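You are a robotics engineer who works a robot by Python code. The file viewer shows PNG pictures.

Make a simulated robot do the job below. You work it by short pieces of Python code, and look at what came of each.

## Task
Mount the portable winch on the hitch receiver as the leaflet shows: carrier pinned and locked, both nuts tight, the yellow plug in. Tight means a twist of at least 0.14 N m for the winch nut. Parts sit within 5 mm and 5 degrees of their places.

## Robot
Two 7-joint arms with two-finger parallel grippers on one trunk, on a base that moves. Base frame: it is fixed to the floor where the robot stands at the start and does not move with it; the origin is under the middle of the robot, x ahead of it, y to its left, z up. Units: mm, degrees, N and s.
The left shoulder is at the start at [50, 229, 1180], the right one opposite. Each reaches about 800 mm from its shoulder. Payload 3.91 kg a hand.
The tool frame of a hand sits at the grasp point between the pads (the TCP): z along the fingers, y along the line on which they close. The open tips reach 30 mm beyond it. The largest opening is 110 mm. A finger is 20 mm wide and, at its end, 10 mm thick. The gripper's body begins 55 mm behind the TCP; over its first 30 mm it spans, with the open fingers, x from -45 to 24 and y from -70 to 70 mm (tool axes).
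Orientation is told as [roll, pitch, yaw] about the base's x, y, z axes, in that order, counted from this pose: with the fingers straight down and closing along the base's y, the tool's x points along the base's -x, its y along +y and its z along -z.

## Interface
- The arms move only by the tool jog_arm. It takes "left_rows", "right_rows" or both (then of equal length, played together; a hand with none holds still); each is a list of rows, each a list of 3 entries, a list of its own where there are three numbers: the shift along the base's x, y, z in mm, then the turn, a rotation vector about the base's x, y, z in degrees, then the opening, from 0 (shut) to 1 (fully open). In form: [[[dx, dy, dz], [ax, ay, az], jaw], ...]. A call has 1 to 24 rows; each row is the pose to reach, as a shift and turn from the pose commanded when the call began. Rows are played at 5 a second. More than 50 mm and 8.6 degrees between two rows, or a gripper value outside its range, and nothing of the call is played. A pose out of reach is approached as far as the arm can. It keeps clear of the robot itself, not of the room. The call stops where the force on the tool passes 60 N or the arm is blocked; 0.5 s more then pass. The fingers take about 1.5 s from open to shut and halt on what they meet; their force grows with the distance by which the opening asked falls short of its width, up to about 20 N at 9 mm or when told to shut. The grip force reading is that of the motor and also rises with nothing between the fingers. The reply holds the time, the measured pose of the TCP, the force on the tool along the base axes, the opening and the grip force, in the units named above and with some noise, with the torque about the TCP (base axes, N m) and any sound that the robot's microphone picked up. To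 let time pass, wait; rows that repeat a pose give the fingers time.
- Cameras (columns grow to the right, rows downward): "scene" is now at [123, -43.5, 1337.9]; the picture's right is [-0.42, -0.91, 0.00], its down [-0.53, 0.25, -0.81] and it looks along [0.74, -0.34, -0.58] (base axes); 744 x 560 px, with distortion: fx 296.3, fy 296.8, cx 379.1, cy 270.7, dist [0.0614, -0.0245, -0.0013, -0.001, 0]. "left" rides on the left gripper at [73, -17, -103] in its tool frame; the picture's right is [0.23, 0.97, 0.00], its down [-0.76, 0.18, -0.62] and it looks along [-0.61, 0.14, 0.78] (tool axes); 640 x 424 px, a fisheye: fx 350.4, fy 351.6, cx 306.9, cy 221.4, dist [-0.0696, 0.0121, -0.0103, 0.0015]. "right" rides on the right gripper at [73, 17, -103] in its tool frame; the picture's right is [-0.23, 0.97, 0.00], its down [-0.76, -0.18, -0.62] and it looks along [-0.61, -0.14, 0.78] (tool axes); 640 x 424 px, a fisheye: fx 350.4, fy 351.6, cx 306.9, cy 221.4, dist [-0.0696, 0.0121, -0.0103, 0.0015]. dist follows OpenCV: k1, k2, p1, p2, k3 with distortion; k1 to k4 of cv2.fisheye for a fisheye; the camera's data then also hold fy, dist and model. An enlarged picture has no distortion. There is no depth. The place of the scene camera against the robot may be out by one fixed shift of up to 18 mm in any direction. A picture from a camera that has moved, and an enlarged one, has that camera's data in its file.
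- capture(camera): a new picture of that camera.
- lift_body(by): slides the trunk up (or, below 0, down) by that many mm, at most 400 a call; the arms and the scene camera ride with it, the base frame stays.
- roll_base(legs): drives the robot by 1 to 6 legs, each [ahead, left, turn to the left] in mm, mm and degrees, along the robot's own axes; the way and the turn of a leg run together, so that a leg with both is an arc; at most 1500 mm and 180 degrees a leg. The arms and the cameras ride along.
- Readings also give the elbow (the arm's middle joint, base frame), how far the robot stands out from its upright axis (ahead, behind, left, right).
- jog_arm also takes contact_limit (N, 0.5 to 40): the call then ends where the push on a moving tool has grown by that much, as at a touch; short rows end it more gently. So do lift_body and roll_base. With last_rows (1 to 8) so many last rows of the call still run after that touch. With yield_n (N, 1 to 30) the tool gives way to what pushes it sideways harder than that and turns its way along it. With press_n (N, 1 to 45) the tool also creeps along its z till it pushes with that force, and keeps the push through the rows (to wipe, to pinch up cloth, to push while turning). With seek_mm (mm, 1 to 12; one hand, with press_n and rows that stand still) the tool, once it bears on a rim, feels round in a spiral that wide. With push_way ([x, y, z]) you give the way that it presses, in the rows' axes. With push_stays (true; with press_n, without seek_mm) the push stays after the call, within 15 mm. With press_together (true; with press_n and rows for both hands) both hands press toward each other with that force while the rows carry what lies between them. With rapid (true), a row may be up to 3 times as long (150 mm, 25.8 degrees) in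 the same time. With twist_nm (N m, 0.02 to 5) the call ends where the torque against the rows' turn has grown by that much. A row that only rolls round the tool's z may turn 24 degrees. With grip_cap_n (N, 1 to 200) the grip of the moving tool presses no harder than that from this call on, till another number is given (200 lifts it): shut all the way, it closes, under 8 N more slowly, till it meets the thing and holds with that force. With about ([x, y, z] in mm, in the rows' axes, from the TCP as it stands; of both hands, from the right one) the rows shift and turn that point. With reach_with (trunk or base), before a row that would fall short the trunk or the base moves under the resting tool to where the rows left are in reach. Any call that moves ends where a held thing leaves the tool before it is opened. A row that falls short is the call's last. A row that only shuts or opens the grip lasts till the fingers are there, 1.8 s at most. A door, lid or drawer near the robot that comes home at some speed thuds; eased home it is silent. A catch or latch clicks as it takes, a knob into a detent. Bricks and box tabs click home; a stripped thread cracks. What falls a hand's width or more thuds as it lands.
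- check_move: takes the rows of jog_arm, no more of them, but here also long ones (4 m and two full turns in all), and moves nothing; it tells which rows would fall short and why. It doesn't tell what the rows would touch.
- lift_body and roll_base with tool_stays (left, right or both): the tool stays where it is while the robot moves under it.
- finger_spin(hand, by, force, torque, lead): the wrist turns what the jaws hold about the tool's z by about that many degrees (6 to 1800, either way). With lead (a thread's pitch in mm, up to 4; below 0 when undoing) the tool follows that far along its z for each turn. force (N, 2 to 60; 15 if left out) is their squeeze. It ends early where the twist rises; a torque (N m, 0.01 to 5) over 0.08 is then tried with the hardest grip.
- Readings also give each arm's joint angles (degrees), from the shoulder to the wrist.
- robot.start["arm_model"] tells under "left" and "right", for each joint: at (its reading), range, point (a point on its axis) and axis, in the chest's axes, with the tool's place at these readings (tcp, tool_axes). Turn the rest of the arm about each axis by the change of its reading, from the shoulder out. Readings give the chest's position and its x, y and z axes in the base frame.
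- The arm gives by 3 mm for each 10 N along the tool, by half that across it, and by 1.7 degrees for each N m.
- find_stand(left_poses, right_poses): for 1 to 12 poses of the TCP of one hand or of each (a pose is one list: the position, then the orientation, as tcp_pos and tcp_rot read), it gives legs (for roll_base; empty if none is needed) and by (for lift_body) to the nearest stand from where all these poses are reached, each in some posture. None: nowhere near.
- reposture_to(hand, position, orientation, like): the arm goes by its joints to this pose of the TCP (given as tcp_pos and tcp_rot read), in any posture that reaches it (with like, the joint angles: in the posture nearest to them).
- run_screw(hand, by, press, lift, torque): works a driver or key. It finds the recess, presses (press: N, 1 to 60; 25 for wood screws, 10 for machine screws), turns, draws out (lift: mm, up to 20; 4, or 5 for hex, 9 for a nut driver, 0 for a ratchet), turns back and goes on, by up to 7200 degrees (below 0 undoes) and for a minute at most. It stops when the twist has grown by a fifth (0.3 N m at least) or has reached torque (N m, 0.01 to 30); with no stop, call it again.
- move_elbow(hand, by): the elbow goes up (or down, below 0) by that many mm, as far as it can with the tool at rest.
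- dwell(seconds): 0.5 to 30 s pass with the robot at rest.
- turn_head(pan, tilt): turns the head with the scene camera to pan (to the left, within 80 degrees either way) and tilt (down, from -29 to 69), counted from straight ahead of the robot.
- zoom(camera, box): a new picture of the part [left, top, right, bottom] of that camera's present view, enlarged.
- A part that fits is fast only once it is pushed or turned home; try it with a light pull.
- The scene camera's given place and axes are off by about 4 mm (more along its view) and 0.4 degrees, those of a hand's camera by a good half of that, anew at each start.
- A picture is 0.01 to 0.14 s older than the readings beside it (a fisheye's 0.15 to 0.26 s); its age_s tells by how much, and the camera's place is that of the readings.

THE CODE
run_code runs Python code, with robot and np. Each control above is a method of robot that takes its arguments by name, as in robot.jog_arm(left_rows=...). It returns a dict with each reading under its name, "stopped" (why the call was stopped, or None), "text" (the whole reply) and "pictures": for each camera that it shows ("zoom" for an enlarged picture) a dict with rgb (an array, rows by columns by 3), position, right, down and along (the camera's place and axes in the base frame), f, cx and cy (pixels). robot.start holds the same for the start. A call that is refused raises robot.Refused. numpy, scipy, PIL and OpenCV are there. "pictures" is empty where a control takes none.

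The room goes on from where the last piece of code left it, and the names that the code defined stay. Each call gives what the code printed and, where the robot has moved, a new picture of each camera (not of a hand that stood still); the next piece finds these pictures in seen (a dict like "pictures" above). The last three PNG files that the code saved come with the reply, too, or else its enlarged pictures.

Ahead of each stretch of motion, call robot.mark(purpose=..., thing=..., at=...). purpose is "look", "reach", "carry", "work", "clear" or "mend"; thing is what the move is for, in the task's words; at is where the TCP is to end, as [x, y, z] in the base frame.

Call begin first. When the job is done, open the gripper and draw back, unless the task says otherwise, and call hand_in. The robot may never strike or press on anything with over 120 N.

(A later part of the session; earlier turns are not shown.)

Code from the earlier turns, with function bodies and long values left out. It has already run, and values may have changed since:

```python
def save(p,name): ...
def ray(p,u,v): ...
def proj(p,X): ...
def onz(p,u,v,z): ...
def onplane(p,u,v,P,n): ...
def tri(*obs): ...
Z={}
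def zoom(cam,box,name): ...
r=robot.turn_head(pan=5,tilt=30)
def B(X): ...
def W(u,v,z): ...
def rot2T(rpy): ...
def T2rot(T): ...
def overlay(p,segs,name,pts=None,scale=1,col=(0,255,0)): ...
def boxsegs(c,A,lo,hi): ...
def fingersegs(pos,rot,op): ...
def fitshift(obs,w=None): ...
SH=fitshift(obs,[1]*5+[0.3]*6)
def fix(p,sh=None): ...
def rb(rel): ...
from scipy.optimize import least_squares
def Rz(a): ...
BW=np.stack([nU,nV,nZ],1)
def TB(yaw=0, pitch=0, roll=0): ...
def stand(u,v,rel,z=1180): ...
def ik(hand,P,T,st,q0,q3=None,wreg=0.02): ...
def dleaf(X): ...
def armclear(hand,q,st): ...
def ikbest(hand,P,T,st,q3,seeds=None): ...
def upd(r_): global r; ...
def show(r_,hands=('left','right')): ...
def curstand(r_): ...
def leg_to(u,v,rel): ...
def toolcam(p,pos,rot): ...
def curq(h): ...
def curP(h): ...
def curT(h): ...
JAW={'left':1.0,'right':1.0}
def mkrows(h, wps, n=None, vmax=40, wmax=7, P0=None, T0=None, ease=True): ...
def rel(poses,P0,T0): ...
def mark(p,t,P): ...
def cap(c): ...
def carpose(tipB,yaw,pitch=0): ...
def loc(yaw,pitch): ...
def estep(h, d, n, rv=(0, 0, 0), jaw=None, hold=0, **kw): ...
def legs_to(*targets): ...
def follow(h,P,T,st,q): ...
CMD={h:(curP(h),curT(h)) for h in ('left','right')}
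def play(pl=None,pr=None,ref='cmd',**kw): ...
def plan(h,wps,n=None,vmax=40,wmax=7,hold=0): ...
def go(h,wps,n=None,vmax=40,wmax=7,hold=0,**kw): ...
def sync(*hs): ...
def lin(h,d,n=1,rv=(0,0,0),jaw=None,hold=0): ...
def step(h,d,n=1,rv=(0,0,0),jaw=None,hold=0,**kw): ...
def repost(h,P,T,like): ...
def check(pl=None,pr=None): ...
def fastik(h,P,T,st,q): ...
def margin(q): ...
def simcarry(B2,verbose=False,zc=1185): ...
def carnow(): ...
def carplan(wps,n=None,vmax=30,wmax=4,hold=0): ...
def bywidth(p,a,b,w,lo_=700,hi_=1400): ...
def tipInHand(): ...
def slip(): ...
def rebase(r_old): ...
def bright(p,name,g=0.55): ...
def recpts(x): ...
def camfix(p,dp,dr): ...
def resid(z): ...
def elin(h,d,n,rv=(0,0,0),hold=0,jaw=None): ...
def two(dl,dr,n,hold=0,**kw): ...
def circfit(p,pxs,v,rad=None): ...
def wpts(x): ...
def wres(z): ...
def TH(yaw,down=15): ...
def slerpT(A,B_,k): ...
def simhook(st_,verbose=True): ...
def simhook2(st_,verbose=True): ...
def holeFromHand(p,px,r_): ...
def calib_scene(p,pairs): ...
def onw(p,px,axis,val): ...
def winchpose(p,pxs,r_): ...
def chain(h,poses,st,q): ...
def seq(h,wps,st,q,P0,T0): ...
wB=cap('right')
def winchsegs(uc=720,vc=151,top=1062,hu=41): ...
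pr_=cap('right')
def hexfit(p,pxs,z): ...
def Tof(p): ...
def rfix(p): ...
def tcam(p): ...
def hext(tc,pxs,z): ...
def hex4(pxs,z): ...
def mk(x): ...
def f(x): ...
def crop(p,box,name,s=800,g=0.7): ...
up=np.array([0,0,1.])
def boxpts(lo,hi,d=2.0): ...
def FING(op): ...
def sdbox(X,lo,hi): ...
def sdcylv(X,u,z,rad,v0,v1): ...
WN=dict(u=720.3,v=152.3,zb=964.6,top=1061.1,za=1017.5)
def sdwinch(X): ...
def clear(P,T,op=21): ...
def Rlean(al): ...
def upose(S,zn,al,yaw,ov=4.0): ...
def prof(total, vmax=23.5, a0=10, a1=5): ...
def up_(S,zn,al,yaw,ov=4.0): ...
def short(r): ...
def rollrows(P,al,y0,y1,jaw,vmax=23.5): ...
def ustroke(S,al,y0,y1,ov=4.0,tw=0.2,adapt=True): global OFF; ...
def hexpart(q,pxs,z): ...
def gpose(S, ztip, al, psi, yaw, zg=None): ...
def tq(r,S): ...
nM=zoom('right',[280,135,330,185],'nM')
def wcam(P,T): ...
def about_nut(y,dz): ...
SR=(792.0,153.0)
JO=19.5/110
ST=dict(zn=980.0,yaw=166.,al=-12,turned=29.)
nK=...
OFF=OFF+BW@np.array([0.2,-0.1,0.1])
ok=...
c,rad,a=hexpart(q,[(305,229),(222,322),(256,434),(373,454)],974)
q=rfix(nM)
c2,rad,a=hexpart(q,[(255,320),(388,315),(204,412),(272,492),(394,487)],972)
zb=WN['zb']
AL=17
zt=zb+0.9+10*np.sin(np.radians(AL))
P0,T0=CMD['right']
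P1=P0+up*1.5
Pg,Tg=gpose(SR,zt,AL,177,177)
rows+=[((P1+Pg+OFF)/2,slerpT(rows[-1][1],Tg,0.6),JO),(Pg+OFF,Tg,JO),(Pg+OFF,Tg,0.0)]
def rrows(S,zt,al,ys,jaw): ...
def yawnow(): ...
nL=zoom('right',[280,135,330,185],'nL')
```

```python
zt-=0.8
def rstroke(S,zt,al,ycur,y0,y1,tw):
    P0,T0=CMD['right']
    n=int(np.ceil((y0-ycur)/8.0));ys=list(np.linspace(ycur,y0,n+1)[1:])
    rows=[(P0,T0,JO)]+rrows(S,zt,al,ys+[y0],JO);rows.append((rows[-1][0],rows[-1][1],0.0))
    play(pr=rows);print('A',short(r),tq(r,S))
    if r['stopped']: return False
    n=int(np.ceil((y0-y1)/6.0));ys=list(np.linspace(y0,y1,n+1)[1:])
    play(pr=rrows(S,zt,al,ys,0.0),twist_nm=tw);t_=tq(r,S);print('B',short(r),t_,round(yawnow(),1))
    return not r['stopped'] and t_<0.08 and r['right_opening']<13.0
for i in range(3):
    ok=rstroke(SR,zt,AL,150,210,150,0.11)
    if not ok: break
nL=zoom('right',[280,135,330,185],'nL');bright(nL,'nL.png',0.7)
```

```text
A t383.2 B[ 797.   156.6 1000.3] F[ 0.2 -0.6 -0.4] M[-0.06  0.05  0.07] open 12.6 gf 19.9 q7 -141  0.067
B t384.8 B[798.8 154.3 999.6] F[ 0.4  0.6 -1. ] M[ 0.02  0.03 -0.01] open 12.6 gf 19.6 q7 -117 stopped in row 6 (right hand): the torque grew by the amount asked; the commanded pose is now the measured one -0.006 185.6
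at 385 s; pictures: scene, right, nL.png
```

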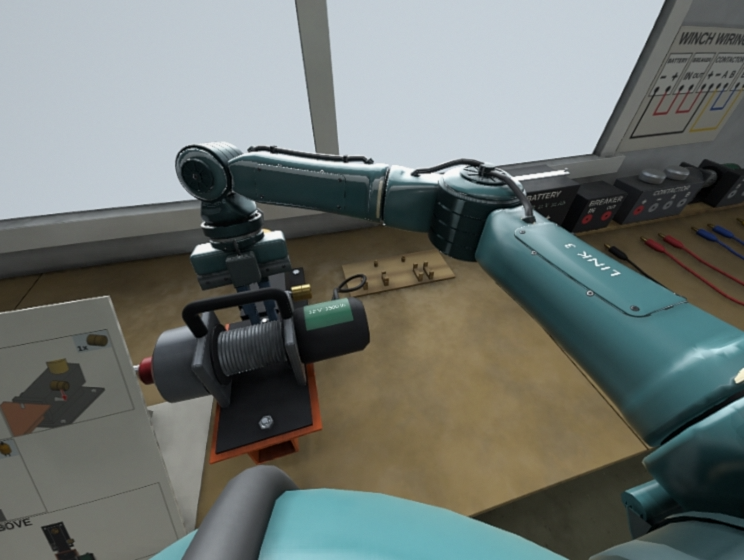

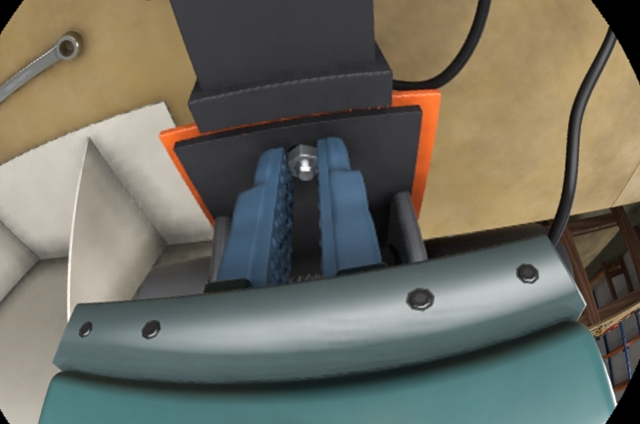

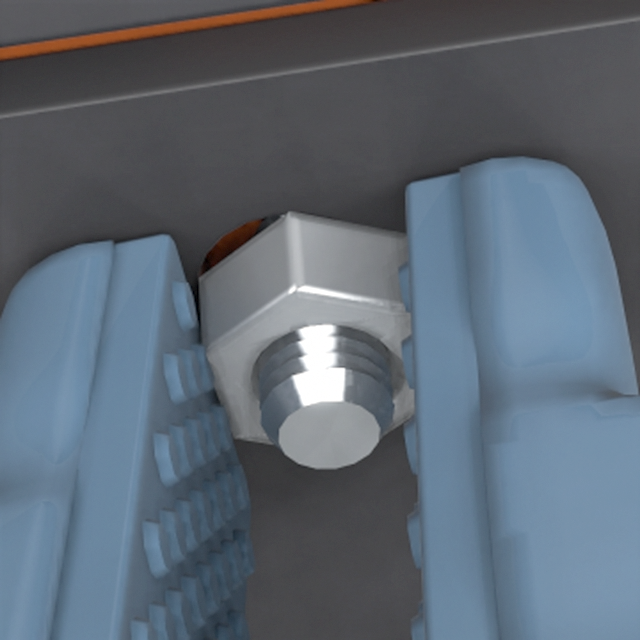

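```python
Pg,Tg=gpose(SR,zt,AL,185.6,185.6);print('OFF old',OFF@BW);OFF=CMD['right'][0]-Pg;print('OFF new',OFF@BW)
CMD['right']=(CMD['right'][0],Tg)
AL2=8;zb2=zb-1.1;zt2=zb2+10*np.sin(np.radians(AL2))
print([clear(*gpose(SR,zt2+1.2,AL2,y,y),19.5) for y in (186,175,168,165)])
P0,T0=CMD['right']
rows=[(P0,T0,JO)]+rrows(SR,zb2+0.6+10*np.sin(np.radians(12.5)),12.5,[186],JO)+rrows(SR,zt2,AL2,[186,186],JO)
rows+=[(rows[-1][0],rows[-1][1],0.0)]*2
play(pr=rows);print(short(r),tq(r,SR))
nL=zoom('right',[280,135,330,185],'nL');bright(nL,'nL.png',0.7)
log=[]
for y in np.arange(183,164,-3.0):
    play(pr=rrows(SR,zt2,AL2,[y],0.0));t_=tq(r,SR);log.append((y,t_));print(y,t_,short(r))
    if r['stopped'] or (r['right_opening']>13.1 and len(log)>2): break
nM2=zoom('right',[280,135,330,185],'nM2');bright(nM2,'nM2.png',0.7)
```

```text
OFF old [-0.83  1.01  0.25]
OFF new [-1.37  0.55  0.9 ]
[((13.1, 'plateL'), (0.1, 'base')), ((14.0, 'plateR'), (0.1, 'base')), ((7.3, 'plateR'), (0.1, 'base')), ((4.4, 'plateR'), (0.1, 'base'))]
t386.7 B[794.7 153.1 999.7] F[ 0.6 -0.6  2.5] M[-0.03 -0.01  0.02] open 12.5 gf 20.0 q7 -111  0.018
183.0 0.143 t387.3 B[794.7 153.  999.7] F[0.7 1.  2.6] M[-0.01 -0.04  0.14] open 12.6 gf 19.8 q7 -109 
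180.0 0.172 t387.7 B[794.6 152.7 999.7] F[0.2 0.7 2.4] M[ 0.01 -0.03  0.17] open 12.7 gf 19.9 q7 -106 
177.0 0.18 t388.3 B[794.7 152.6 999.7] F[0.6 0.1 2.9] M[-0.01  0.01  0.18] open 12.6 gf 19.8 q7 -103 
174.0 0.241 t388.8 B[794.4 153.1 998.9] F[-0.1  0.4  2.4] M[-0.03 -0.01  0.24] open 13.0 gf 20.1 q7 -100 
171.0 0.19 t389.3 B[794.3 152.9 998.9] F[0.2 0.1 2.6] M[ 0.02 -0.03  0.19] open 13.2 gf 19.8 q7 -97
at 389 s; pictures: scene, right, nL.png, nM2.png
```

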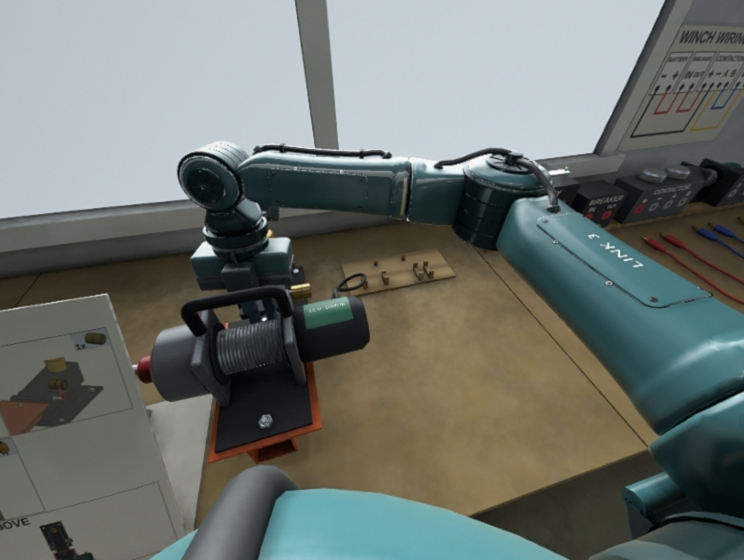

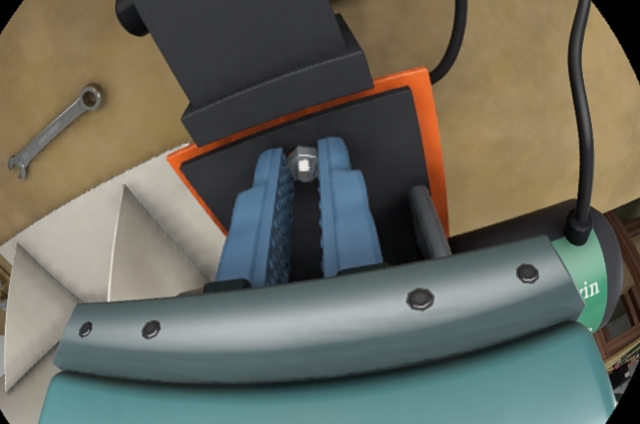

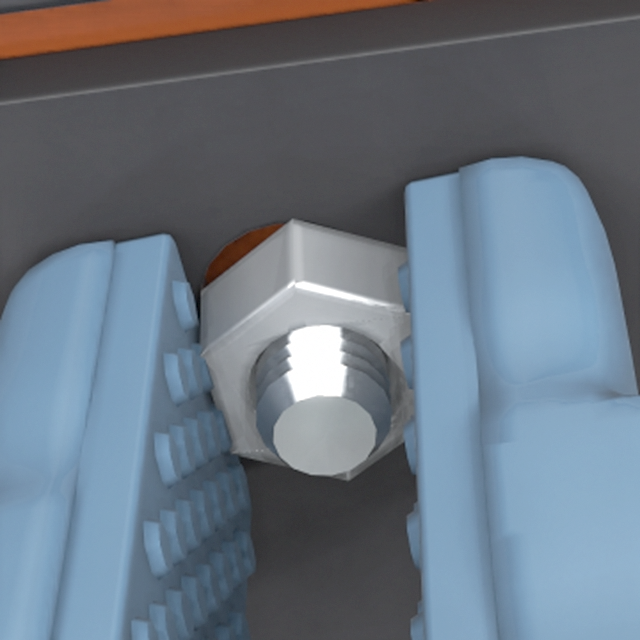

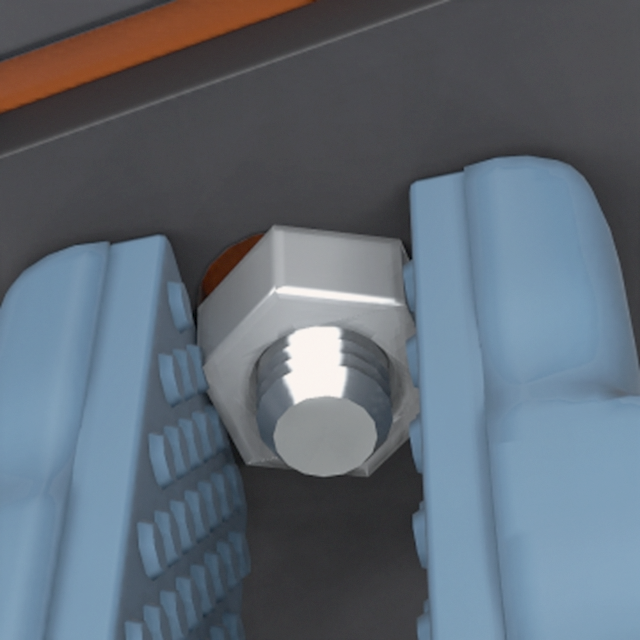

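```python
cA=zoom('right',[400,0,640,240],'cA');bright(cA,'cA.png',0.8)
cA2=zoom('right',[400,0,640,40],'cA2');bright(cA2,'cA2.png',0.8)
cS=zoom('scene',[290,245,400,330],'cS');bright(cS,'cS.png',0.7)
print(B(np.array(cA['position'])),B(np.array(nK['position'])),B(np.array(wB['position'])),B(np.array(pr_['position'])))
```

```text
[ 876.92  123.67 1092.5 ] [ 763.73  104.32 1119.4 ] [ 622.82   27.44 1298.4 ] [ 835.61 -162.99 1204.7 ]
at 389 s; pictures: cA.png, cA2.png, cS.png
```

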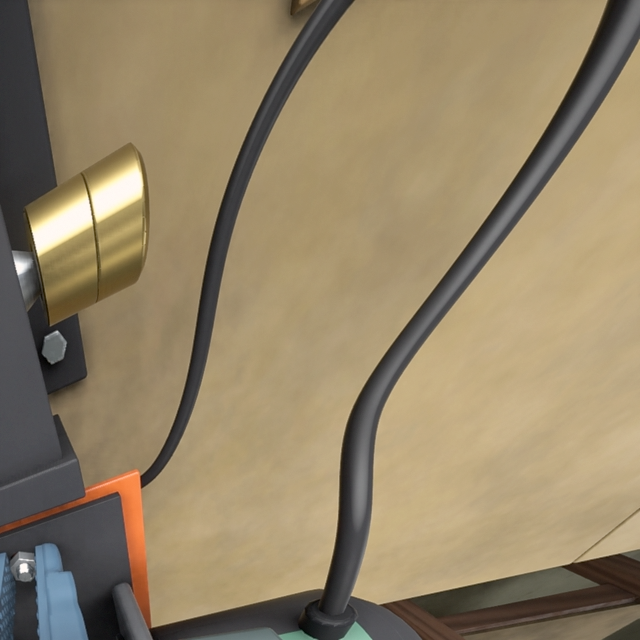

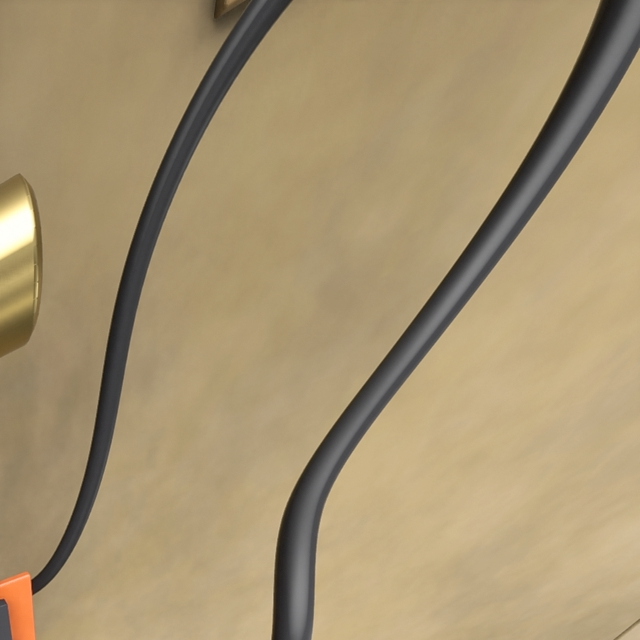

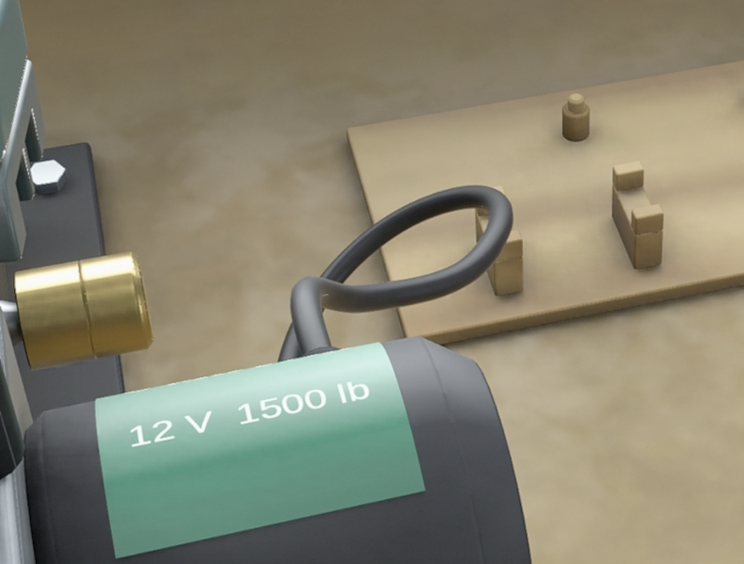

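```python
from scipy.interpolate import CubicSpline
scf=calib_scene(cS,[]) if False else camfix(cS,SH+np.array([-6,4,4])+BW@np.array([-1.66,0.62,-1.43]),np.array([-0.36,-0.44,0]))
views=[(rfix(cA),[(333,612),(350,550),(356,490),(358,440),(375,395),(420,330),(500,228),(560,140),(610,55),(630,0),(340,0),(290,65),(250,150),(222,230),(208,310),(195,385),(175,440),(145,482)]),
(scf,[(316,350),(308,310),(312,292),(340,297),(390,294),(450,278),(490,245),(500,215),(485,196),(450,198),(400,220),(350,258),(290,350)]),
(rfix(nK),[(175,100),(163,150),(156,195),(148,207),(120,202),(95,205),(83,222),(100,245),(140,268),(180,271),(215,250),(240,232),(275,230)]),
(rfix(pr_),[(350,200),(325,176),(290,165),(272,170),(277,188),(310,200),(350,207)])]
C0=np.array([[760,35,1018],[800,33,1012],[830,20,995],[860,0,975],[890,-25,945],[905,-20,905],[890,10,880],[850,35,868],[815,50,865],[790,85,865]],float)
def curve(C,n=300):
    s=np.r_[0,np.cumsum(np.linalg.norm(np.diff(C,axis=0),axis=1))];return CubicSpline(s,C)(np.linspace(0,s[-1],n))
def res(x):
    C=x.reshape(-1,3);X=curve(C);Xw=X@BW.T;e=[]
    for p,pts in views:
        for q in pts:
            o,d=ray(p,*q);D=Xw-o;D=D-np.outer(D@d,d);e.append(np.linalg.norm(D,axis=1).min())
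    seg=np.linalg.norm(np.diff(C,axis=0),axis=1)
    return np.r_[e,0.02*(C-C0).ravel(),0.05*(seg-seg.mean()),0.02*np.diff(C,2,axis=0).ravel(),np.minimum(C[:,2]-864.5,0)]
s=least_squares(res,C0.ravel(),max_nfev=60,diff_step=1e-3);CORD=s.x.reshape(-1,3);print(CORD.round(),np.abs(s.fun[:51]).max())
X=curve(CORD);print('len',np.linalg.norm(np.diff(X,axis=0),axis=1).sum())
overlay(views[2][0],[],'o1.png',pts=X[::8]@BW.T)
crop(Z['z1'],(120,400,260,530),'c1.png',g=0.9)
crop(Z['z1.png'],(170,350,320,510),'c2.png',g=0.9)
```

```text
[[ 759.   44. 1021.]
 [ 800.   51. 1021.]
 [ 813.   24.  982.]
 [ 864.   -4.  974.]
 [ 904.   17.  910.]
 [ 940.  -52.  904.]
 [ 904.    4.  884.]
 [ 866.   29.  885.]
 [ 829.   42.  900.]
 [ 777.   82.  910.]] 6.5512751967791525
len 545.2261883381816
at 389 s; pictures: o1.png, c1.png, c2.png
```

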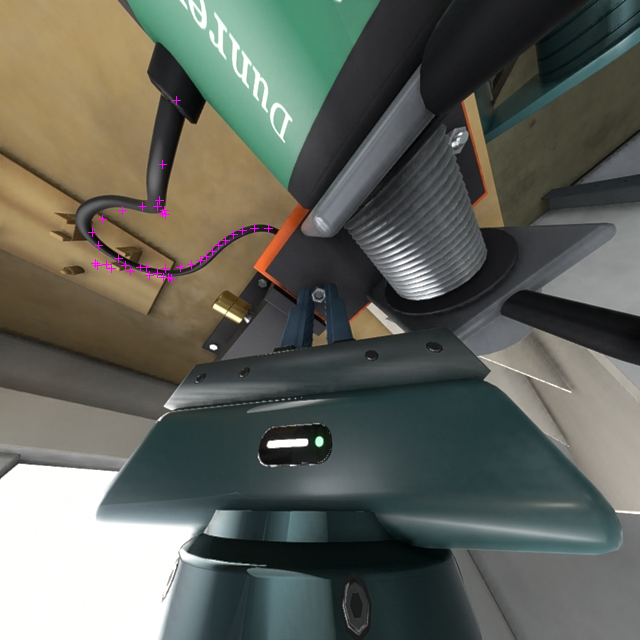

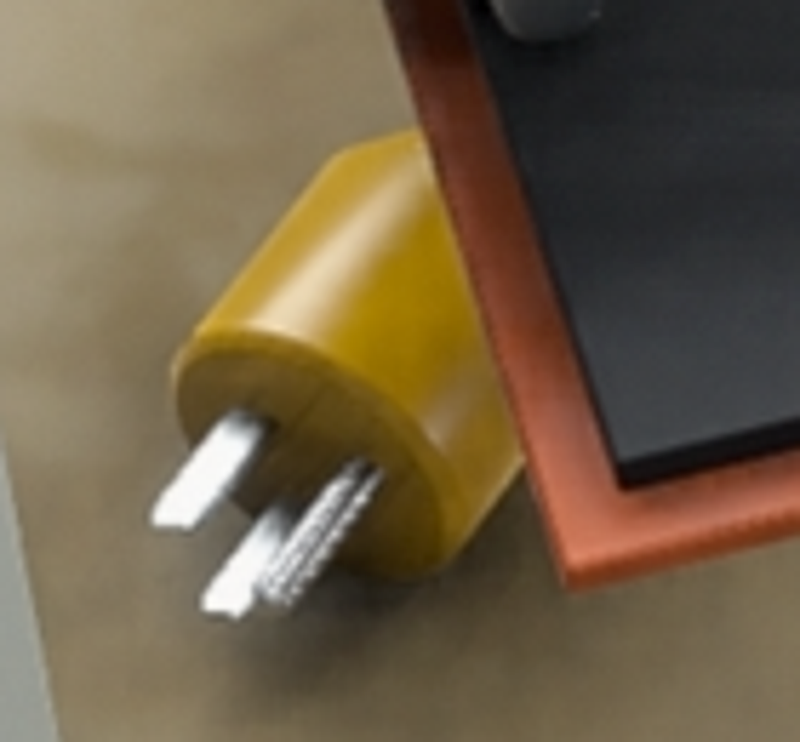

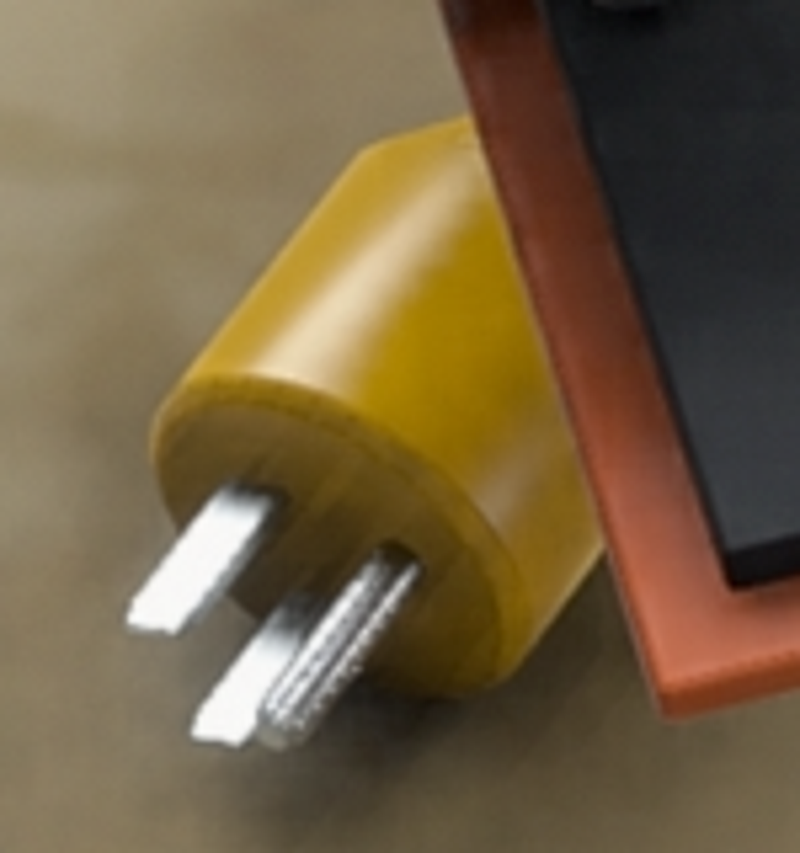

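```python
def dens(pts,n=200):
    P=np.array(pts,float);s=np.r_[0,np.cumsum(np.linalg.norm(np.diff(P,axis=0),axis=1))];return CubicSpline(s,P)(np.linspace(0,s[-1],n))
def match(pa,qa,pb,ptsb):
    best=[]
    for q in dens(ptsb):
        X,e=tri((pa,*qa),(pb,*q));best.append((e.sum(),B(X)))
    es=np.array([b[0] for b in best]);out=[]
    for i in range(1,len(es)-1):
        if es[i]<=es[i-1] and es[i]<=es[i+1] and es[i]<3: out.append(best[i][1].round())
    return out
vK,vA,vS,vP=views[2],views[0],views[1],views[3]
for q in vK[1]:
    print(q,'A:',match(vK[0],q,vA[0],vA[1][10:]) if vK[1].index(q)>7 else match(vK[0],q,vA[0],vA[1][:10]),' S:',match(vK[0],q,vS[0],vS[1]),' P:',match(vK[0],q,vP[0],vP[1]))
```

```text
(175, 100) A: [array([ 759.,   42., 1018.])]  S: []  P: []
(163, 150) A: [array([ 778.,   39., 1012.])]  S: [array([ 777.,   43., 1019.]), array([ 777.,   44., 1020.])]  P: []
(156, 195) A: [array([ 799.,   37., 1004.]), array([807.,  21., 977.])]  S: [array([ 799.,   39., 1007.]), array([ 799.,   38., 1006.])]  P: []
(148, 207) A: [array([818.,  18., 976.])]  S: [array([815.,  24., 985.]), array([ 809.,   33., 1001.])]  P: []
(120, 202) A: [array([832.,  -5., 962.])]  S: [array([827.,   4., 974.]), array([ 815.,   24., 1004.])]  P: []
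(95, 205) A: [array([851., -25., 951.])]  S: [array([842., -11., 969.]), array([ 826.,   13., 1000.])]  P: []
(83, 222) A: [array([869., -29., 950.])]  S: [array([860., -17., 966.]), array([851.,  -5., 981.])]  P: [array([864., -22., 960.]), array([849.,  -3., 983.])]
(100, 245) A: [array([862.,   2., 978.])]  S: [array([884., -21., 947.]), array([876., -12., 958.])]  P: [array([885., -21., 946.]), array([865.,  -0., 974.])]
(140, 268) A: []  S: [array([930., -28., 883.]), array([891.,   4., 940.])]  P: [array([902.,  -5., 923.]), array([882.,  11., 952.])]
(180, 271) A: [array([895.,  16., 898.])]  S: [array([881.,  26., 921.]), array([874.,  31., 934.])]  P: [array([902.,  12., 886.]), array([876.,  29., 930.])]
(215, 250) A: [array([845.,  38., 896.])]  S: []  P: [array([841.,  41., 907.])]
(240, 232) A: [array([804.,  56., 912.])]  S: []  P: []
(275, 230) A: []  S: []  P: []
at 389 s; pictures: none, as the robot has not moved
```

```python
P0,T0=CMD['right']
mark('clear','second nut',W(800,153,1030))
play(pr=[(P0,T0,21/110)]);sync('right');JAW['right']=21/110
Tg=TB(157,25);Gc=W(826,46,904);Pg=Gc-Tg[:,2]*20;Pp=Pg-Tg[:,2]*58
mark('reach','cord of the yellow plug',Pg)
P0,T0=CMD['right']
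pr=plan('right',[(P0-T0[:,2]*28,T0,None),(W(828,118,1042),TB(166,14),0.24),(W(860,55,1022),TB(159,23),0.27),(Pp,Tg,0.27)],vmax=30,hold=1)
print(len(pr),check(pr=pr),[min(clear(P,T,j*110)[0][0],clear(P,T,j*110)[1][0]) for P,T,j in pr])
play(pr=pr);show(r,('right',))
cB=zoom('right',[170,0,470,300],'cB');bright(cB,'cB.png',0.8)
sR3=zoom('scene',[235,290,295,336],'sR3');bright(sR3,'sR3.png',0.7)
```

```text
10 every row is in reach [11.8, 27.5, 36.5, 38.5, 38.3, 41.7, 45.2, 50.5, 52.4, 52.4]
stopped: None t 392.1
right B [857.71  31.38 974.  ] rot [  0.  -25.  157.1] F [0.41 0.   0.2 ] M [-0.01 -0.02 -0.04] open 29.0 gf 0.2 q [  83.   16.  -82.   62.  105. -101. -109.] elb [ 708. -200. 1139.] [446, 326, 307]
base [ 353.84   97.89 1174.3 ] -0.10000000000000142 head [-14.9, 42.0]
at 392 s; pictures: scene, right, cB.png, sR3.png
```

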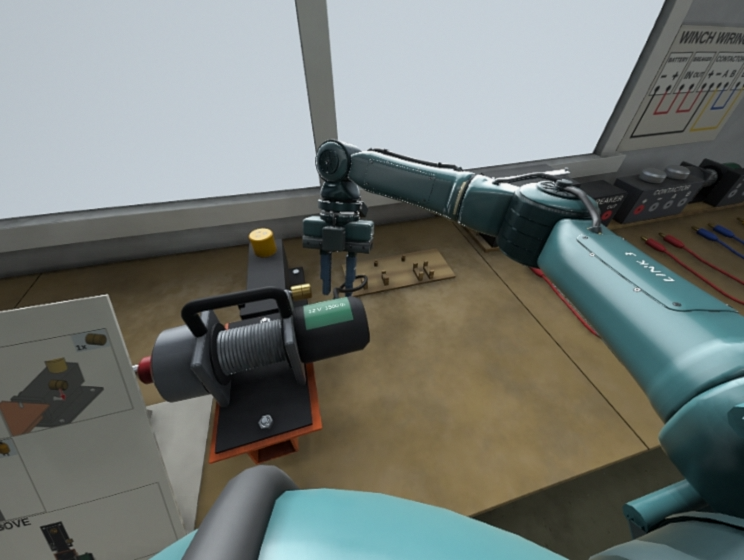

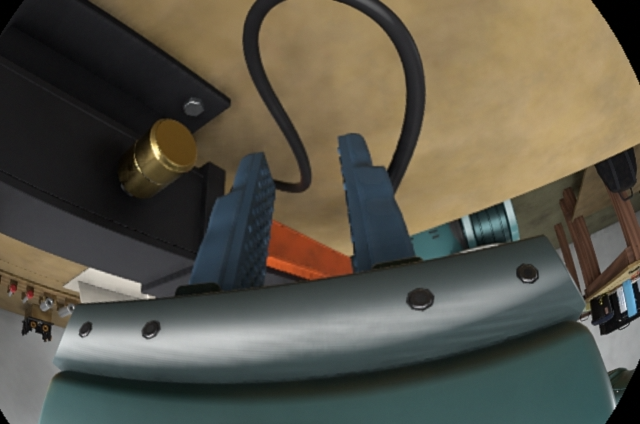

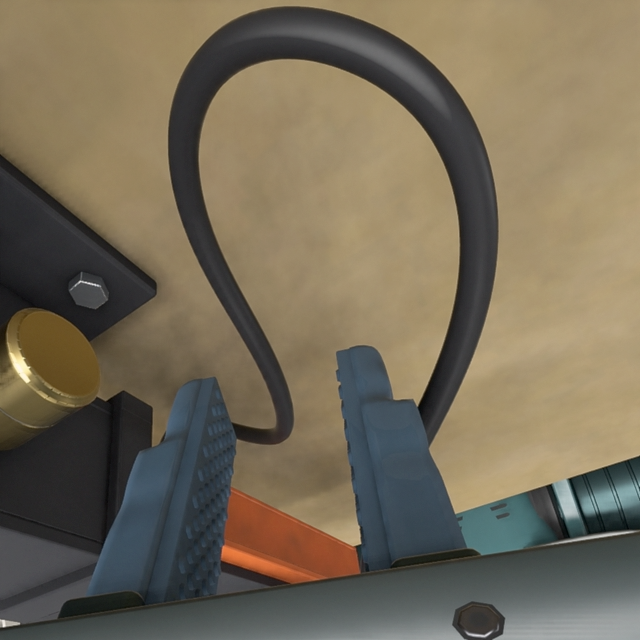

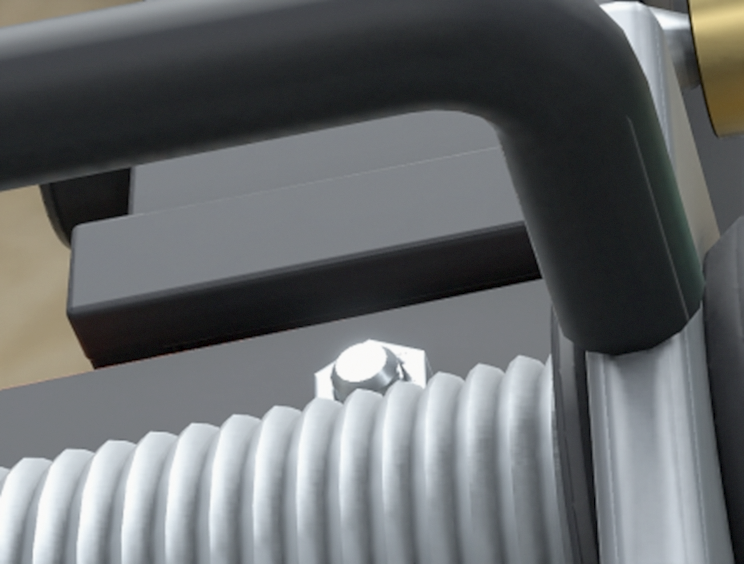

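```python
lowB=[(195,90),(184,150),(190,210),(215,270),(250,335),(275,385),(286,420),(275,437),(245,434)]
pB=rfix(cB)
for q in lowB:
    print(q,'A',match(pB,q,vA[0],vA[1][10:]),'K',match(pB,q,vK[0],vK[1][7:]), 'bench',B(onz(pB,*q,865)).round())
print('plate corner',B(onz(pB,157,285,868)))
upB=[(430,425),(460,340),(477,250),(470,170),(430,95),(360,45),(290,32)]
for q in upB: print(q,'A',match(pB,q,vA[0],vA[1][:10]),'S',match(pB,q,vS[0],vS[1]))
```

```text
(195, 90) A [array([898.,  18., 907.])] K [] bench [882.  33. 865.]
(184, 150) A [array([896.,  25., 918.])] K [] bench [872.  47. 865.]
(190, 210) A [array([883.,  35., 915.])] K [] bench [856.  60. 865.]
(215, 270) A [array([865.,  43., 914.])] K [] bench [831.  70. 865.]
(250, 335) A [array([843.,  48., 918.])] K [array([874.,  27., 953.]), array([853.,  41., 930.])] bench [795.  81. 865.]
(275, 385) A [array([822.,  54., 922.])] K [array([871.,  24., 966.]), array([831.,  49., 930.])] bench [759.  94. 865.]
(286, 420) A [array([804.,  63., 923.])] K [array([867.,  25., 973.]), array([820.,  53., 935.]), array([780.,  77., 905.])] bench [729. 108. 865.]
(275, 437) A [array([808.,  65., 932.])] K [array([865.,  29., 974.]), array([828.,  53., 946.])] bench [719. 122. 865.]
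(245, 434) A [array([831.,  62., 942.])] K [array([856.,  43., 963.])] bench [734. 133. 865.]
plate corner [842.15  89.71 868.  ]
(430, 425) A [array([845.,   2., 973.])] S [array([834.,   5., 967.]), array([853.,  -0., 978.])]
(460, 340) A [array([857., -11., 965.])] S [array([849., -10., 959.]), array([863., -12., 970.])]
(477, 250) A [array([868., -20., 956.])] S [array([867., -20., 956.])]
(470, 170) A [] S [array([876., -23., 947.])]
(430, 95) A [] S [array([884., -23., 935.]), array([888., -23., 941.])]
(360, 45) A [] S [array([889., -14., 917.]), array([899., -16., 937.])]
(290, 32) A [] S [array([895.,  -3., 906.]), array([905.,  -7., 930.])]
at 392 s; pictures: none, as the robot has not moved
```

```python
g=cB['rgb'].astype(float).mean(2)
from scipy.ndimage import map_coordinates
def angw(p,g,q,n,L=34):
    n=np.array(n,float);n/=np.linalg.norm(n);t=np.arange(-L,L,0.1);P=np.array(q)+t[:,None]*n
    v=map_coordinates(g,[P[:,1],P[:,0]],order=1);bg=min(v[:30].mean(),v[-30:].mean());th_=(bg+np.percentile(v,10))/2*1.05
    i=np.where(v<th_)[0];a,b=P[i[0]],P[i[-1]]
    o,da=ray(p,*a);_,db=ray(p,*b);return o,(da+db)/np.linalg.norm(da+db),np.arccos(da@db)
o,d,w=angw(pB,g,(477,250),(1,0));D=w*np.linalg.norm(W(867,-20,956)-o);print('dia',D)
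for q,n in [((184,150),(1,0)),((190,210),(1,-0.25)),((215,270),(1,-0.55)),((250,335),(1,-0.55)),((275,385),(1,-0.45)),((286,420),(1,0))]:
    o,d,w=angw(pB,g,q,n,24);print(q,[B(o+d*D_/w).round() for D_ in (D,7,7.5)])
```

```text
dia 6.598433623904008
(184, 150) [array([895.,  26., 915.]), array([891.,  29., 907.]), array([887.,  33., 898.])]
(190, 210) [array([883.,  35., 915.]), array([879.,  38., 907.]), array([874.,  43., 898.])]
(215, 270) [array([866.,  42., 915.]), array([861.,  46., 908.]), array([854.,  51., 898.])]
(250, 335) [array([843.,  47., 919.]), array([837.,  52., 912.]), array([829.,  57., 903.])]
(275, 385) [array([819.,  56., 919.]), array([811.,  61., 912.]), array([801.,  67., 903.])]
(286, 420) [array([796.,  68., 917.]), array([787.,  74., 910.]), array([775.,  81., 900.])]
at 392 s; pictures: none, as the robot has not moved
```

```python
def gp(G,yaw,pitch,d=20):
    T=TB(yaw,pitch);return W(*G)-T[:,2]*d,T
Pg,Tg=gp((826,53,919),162,25)
pr=plan('right',[(Pg,Tg,0.25)],vmax=14,hold=1)
pr+=[(Pg,Tg,0.0)]*3
play(pr=pr);print(short(r))
cC=zoom('right',[170,0,470,300],'cC');bright(cC,'cC.png',0.8)
if not r['stopped'] and 3<r['right_opening']<9:
    mark('work','cord of the yellow plug',gp((885,-135,995),92,15)[0])
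    pr=plan('right',[gp((868,8,922),145,22)+(0.0,),gp((895,-55,940),120,18)+(0.0,)],vmax=16,wmax=6)
    play(pr=pr);print(short(r))
```

```text
t394.6 B[833.4  50.5 936.5] F[ 0.7  0.9 -0.7] M[-0.01 -0.05  0.01] open 6.5 gf 20.2 q7 -110 
t397.2 B[898.8 -61.  958.6] F[-1.3  1.   0.9] M[-0.02 -0.01  0.01] open 6.5 gf 20.4 q7 -83
at 397 s; pictures: scene, right, cC.png
```

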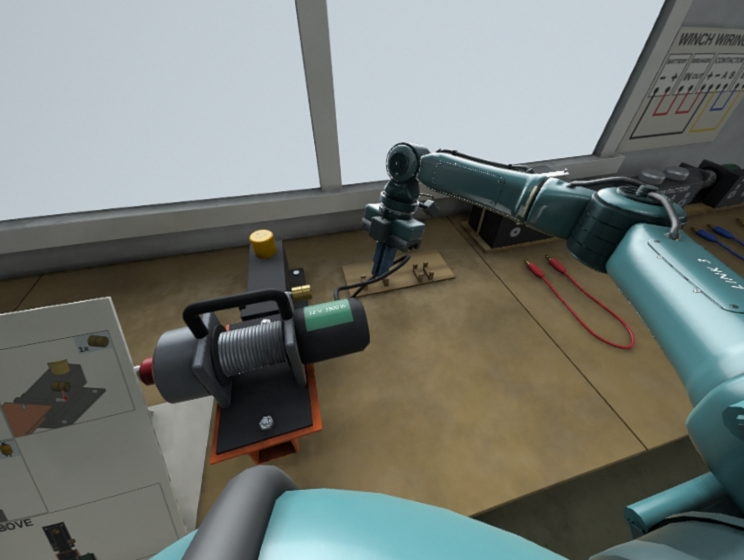

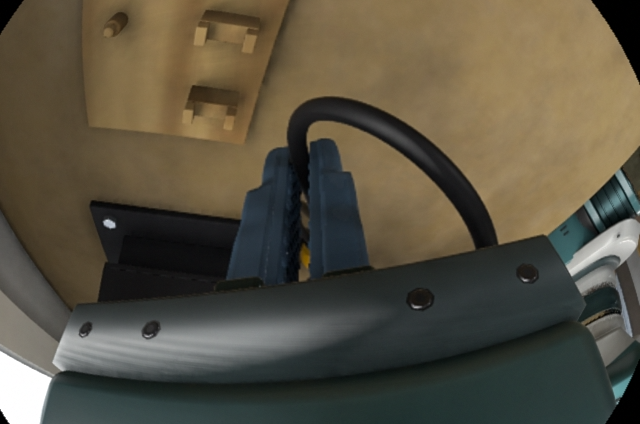

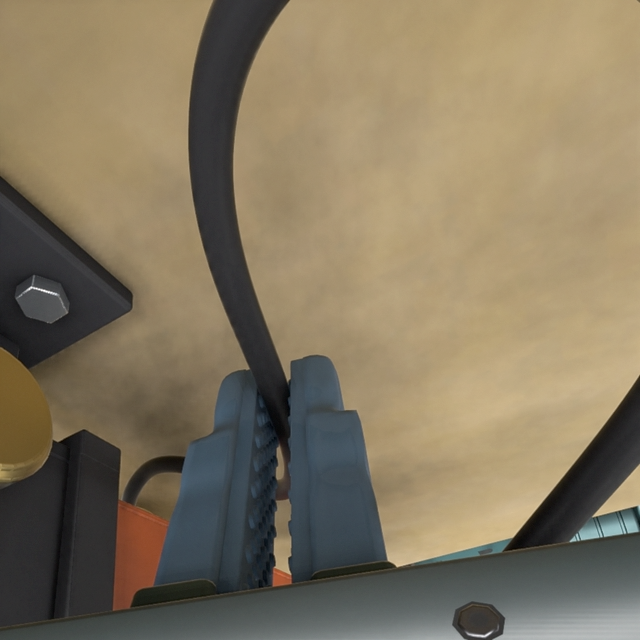

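```python
cD=zoom('right',[255,190,355,290],'cD');bright(cD,'cD.png',0.6)
cS2=zoom('scene',[300,230,430,330],'cS2');bright(cS2,'cS2.png',0.7)
pf=rfix(cap('right'));print(B(onz(pf,305,257,880)),B(onz(pf,305,262,890)))
```

```text
[835.03 121.38 880.  ] [838.35 112.87 890.  ]
at 397 s; pictures: cD.png, cS2.png
```

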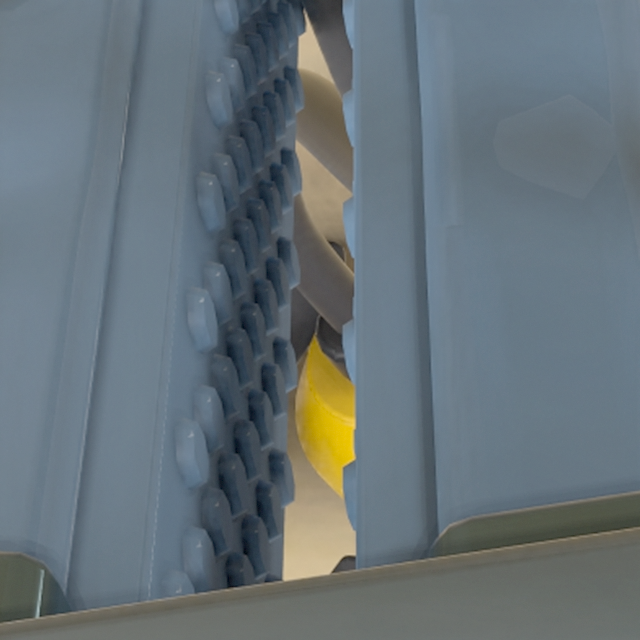

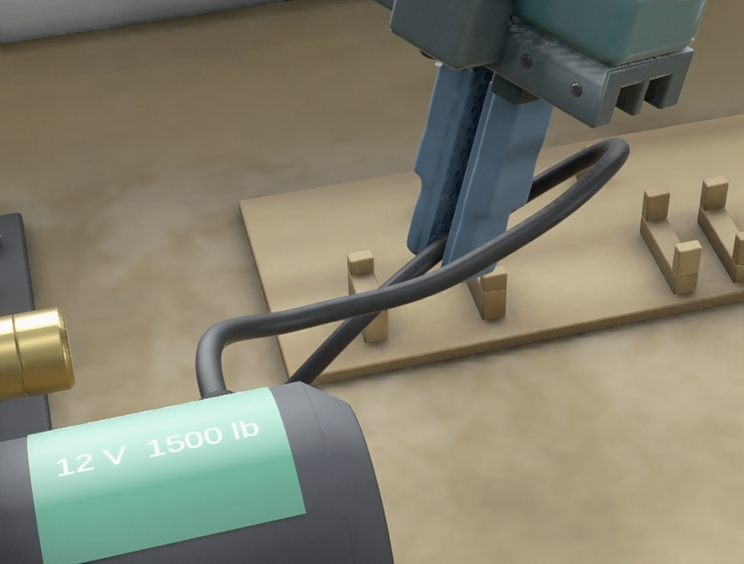

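```python
mark('work','cord of the yellow plug',gp((850,-155,985),75,12)[0])
pr=plan('right',[gp((872,-115,955),95,15)+(0.0,),gp((850,-155,985),75,12)+(0.0,)],vmax=13,wmax=6)
play(pr=pr);print(short(r))
cS2=zoom('scene',[300,230,470,360],'cS2');bright(cS2,'cS2.png',0.7)
cD=zoom('right',[170,100,470,300],'cD');bright(cD,'cD.png',0.7)
```

```text
t400.0 B[ 848.3 -157.9 1004.4] F[-0.5  1.8 -0.2] M[-0.03  0.01 -0.08] open 6.5 gf 20.3 q7 -35
at 400 s; pictures: scene, right, cS2.png, cD.png
```

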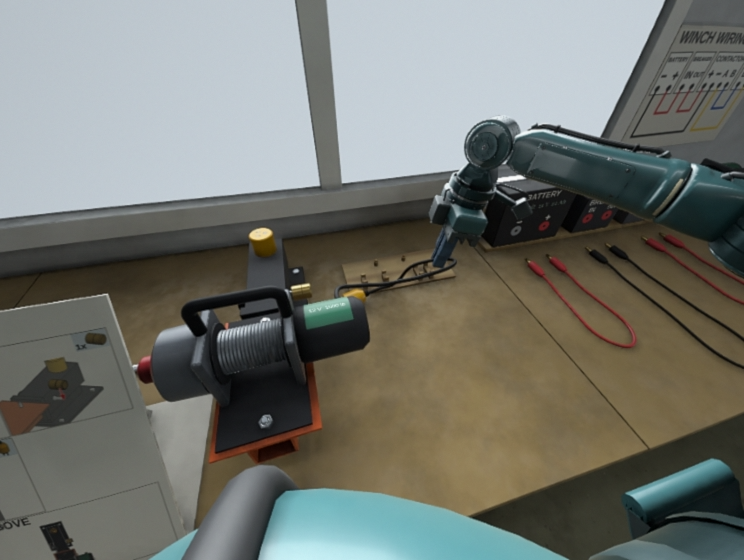

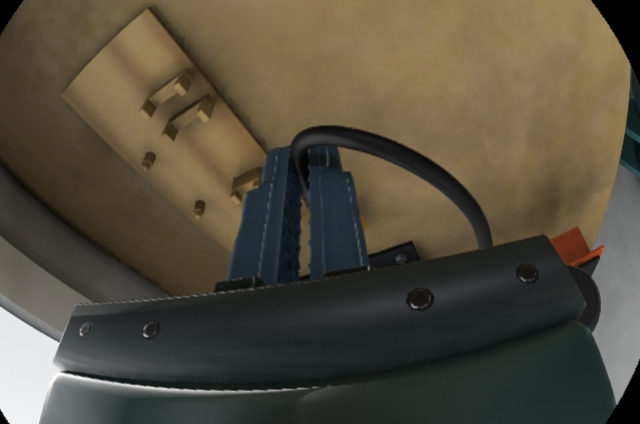

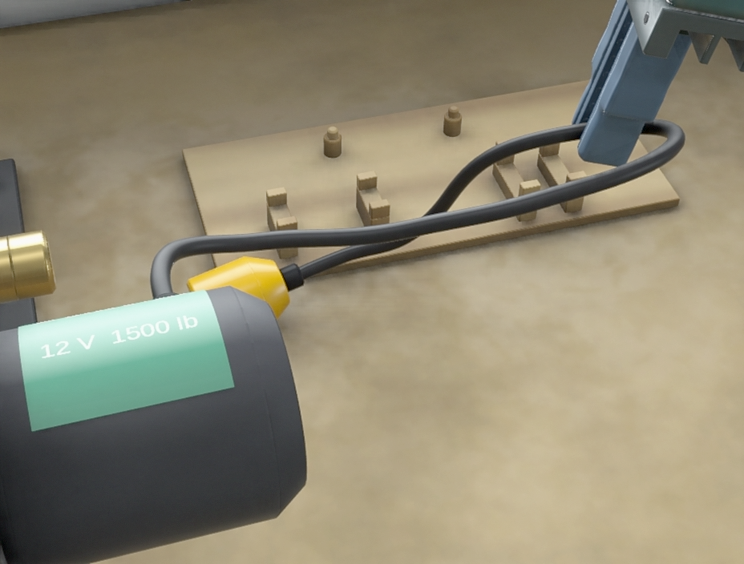

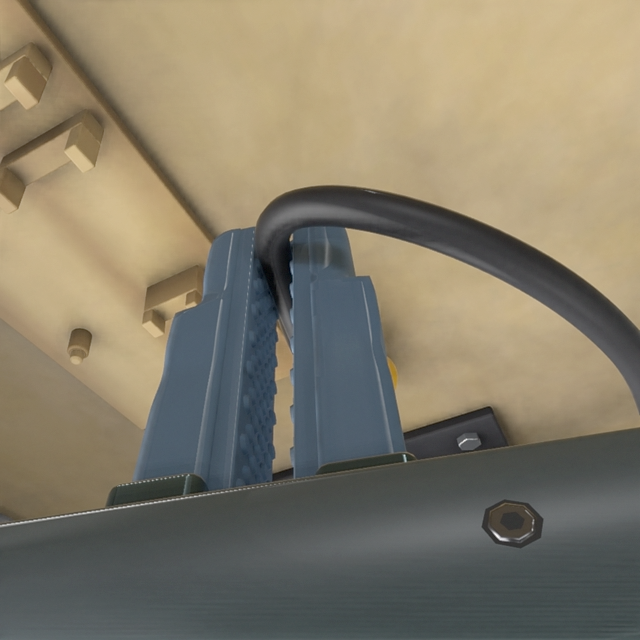

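```python
mark('carry','cord of the yellow plug',gp((790,-145,910),58,12)[0])
pr=plan('right',[gp((815,-156,950),66,12)+(0.0,),gp((790,-145,910),58,12)+(0.0,)],vmax=14,wmax=6)
play(pr=pr);print(short(r))
cS2=zoom('scene',[300,230,470,360],'cS2');bright(cS2,'cS2.png',0.7)
P0,T0=CMD['right']
mark('clear','cord of the yellow plug',P0+up*70)
play(pr=[(P0,T0,0.3)]+plan('right',[(P0+up*70,T0,0.42)],vmax=20,hold=1));print(short(r))
cS3=zoom('scene',[300,230,470,360],'cS3');bright(cS3,'cS3.png',0.7)
```

```text
t402.4 B[ 787.8 -148.2  928.7] F[0.7 0.3 0.3] M[-0.    0.04 -0.03] open 6.5 gf 20.7 q7 -8 
t404.6 B[ 787.9 -148.9  998.1] F[ 0.   0.3 -0.6] M[ 0.02 -0.01 -0.03] open 46.1 gf 0.0 q7 -7
at 405 s; pictures: scene, right, cS2.png, cS3.png
```

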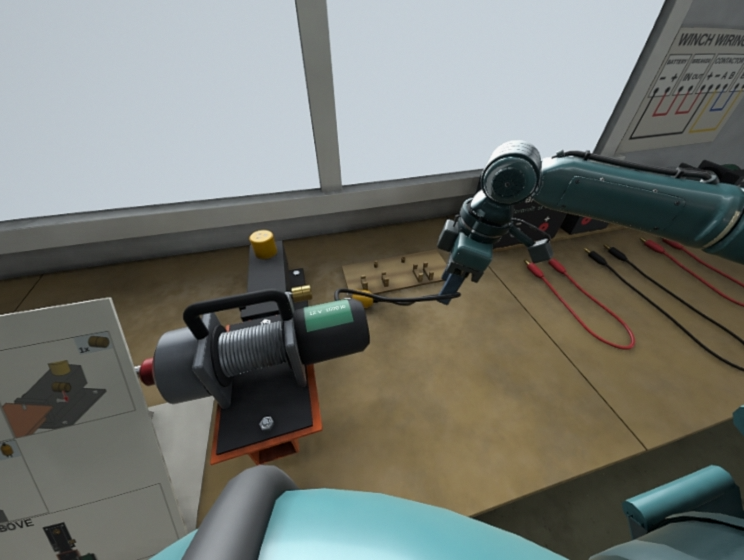

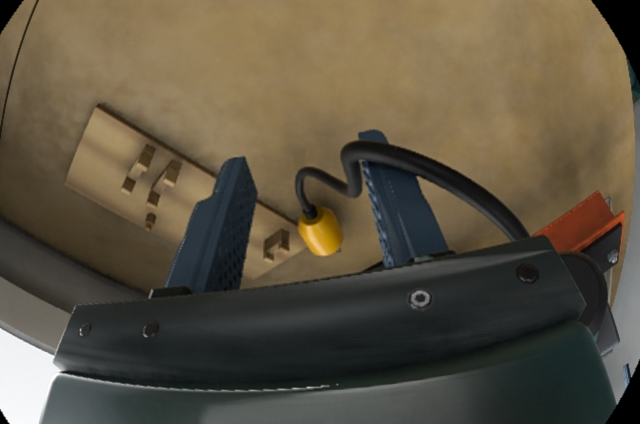

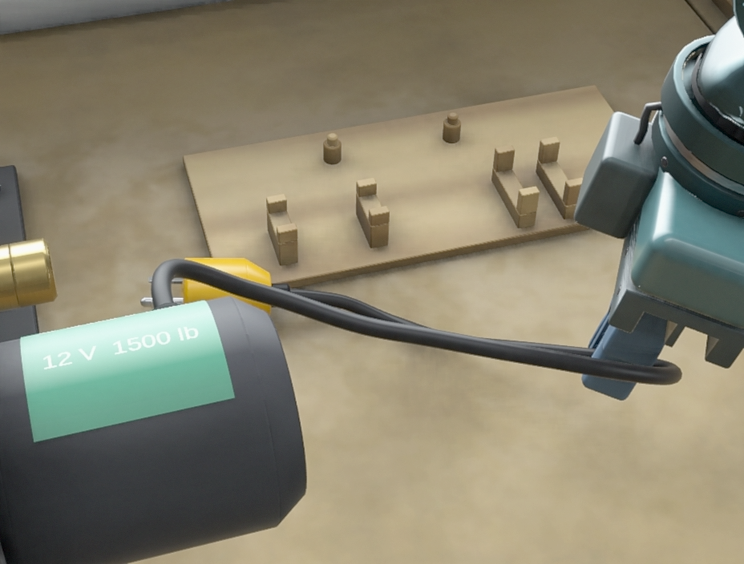

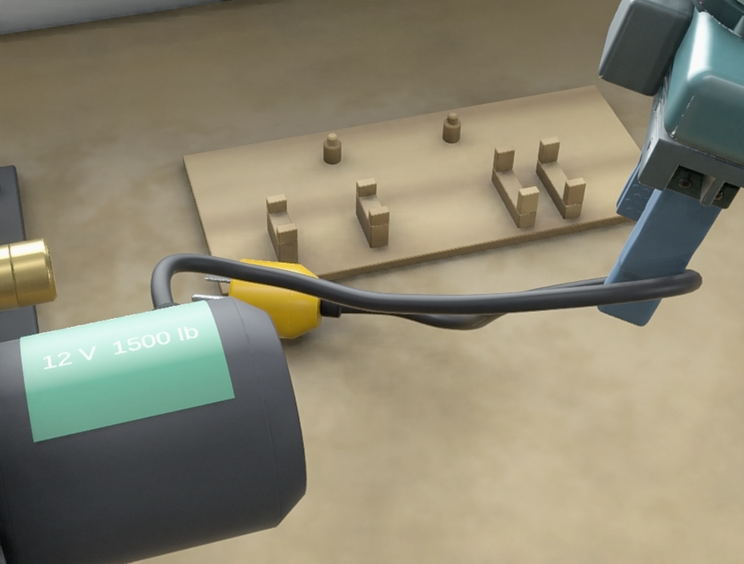

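```python
pA=zoom('right',[270,175,370,275],'pA')
P0,T0=CMD['right']
mark('mend','cord of the yellow plug',W(810,-105,1040))
pr=plan('right',[(W(800,-118,992),TB(62,10),0.42),(W(812,-100,1045),TB(70,12),0.45)],vmax=14,hold=2)
play(pr=pr);print(short(r))
cS3=zoom('scene',[300,230,470,360],'cS3');bright(cS3,'cS3.png',0.7)
pB_=zoom('right',[200,80,440,320],'pB');bright(pB_,'pB.png',0.7)
```

```text
t406.9 B[ 813.1 -101.3 1044. ] F[ 0.7 -0.   0.5] M[ 0.02  0.01 -0.01] open 50.0 gf 0.0 q7 -15
at 407 s; pictures: scene, right, pA.png, cS3.png, pB.png
```

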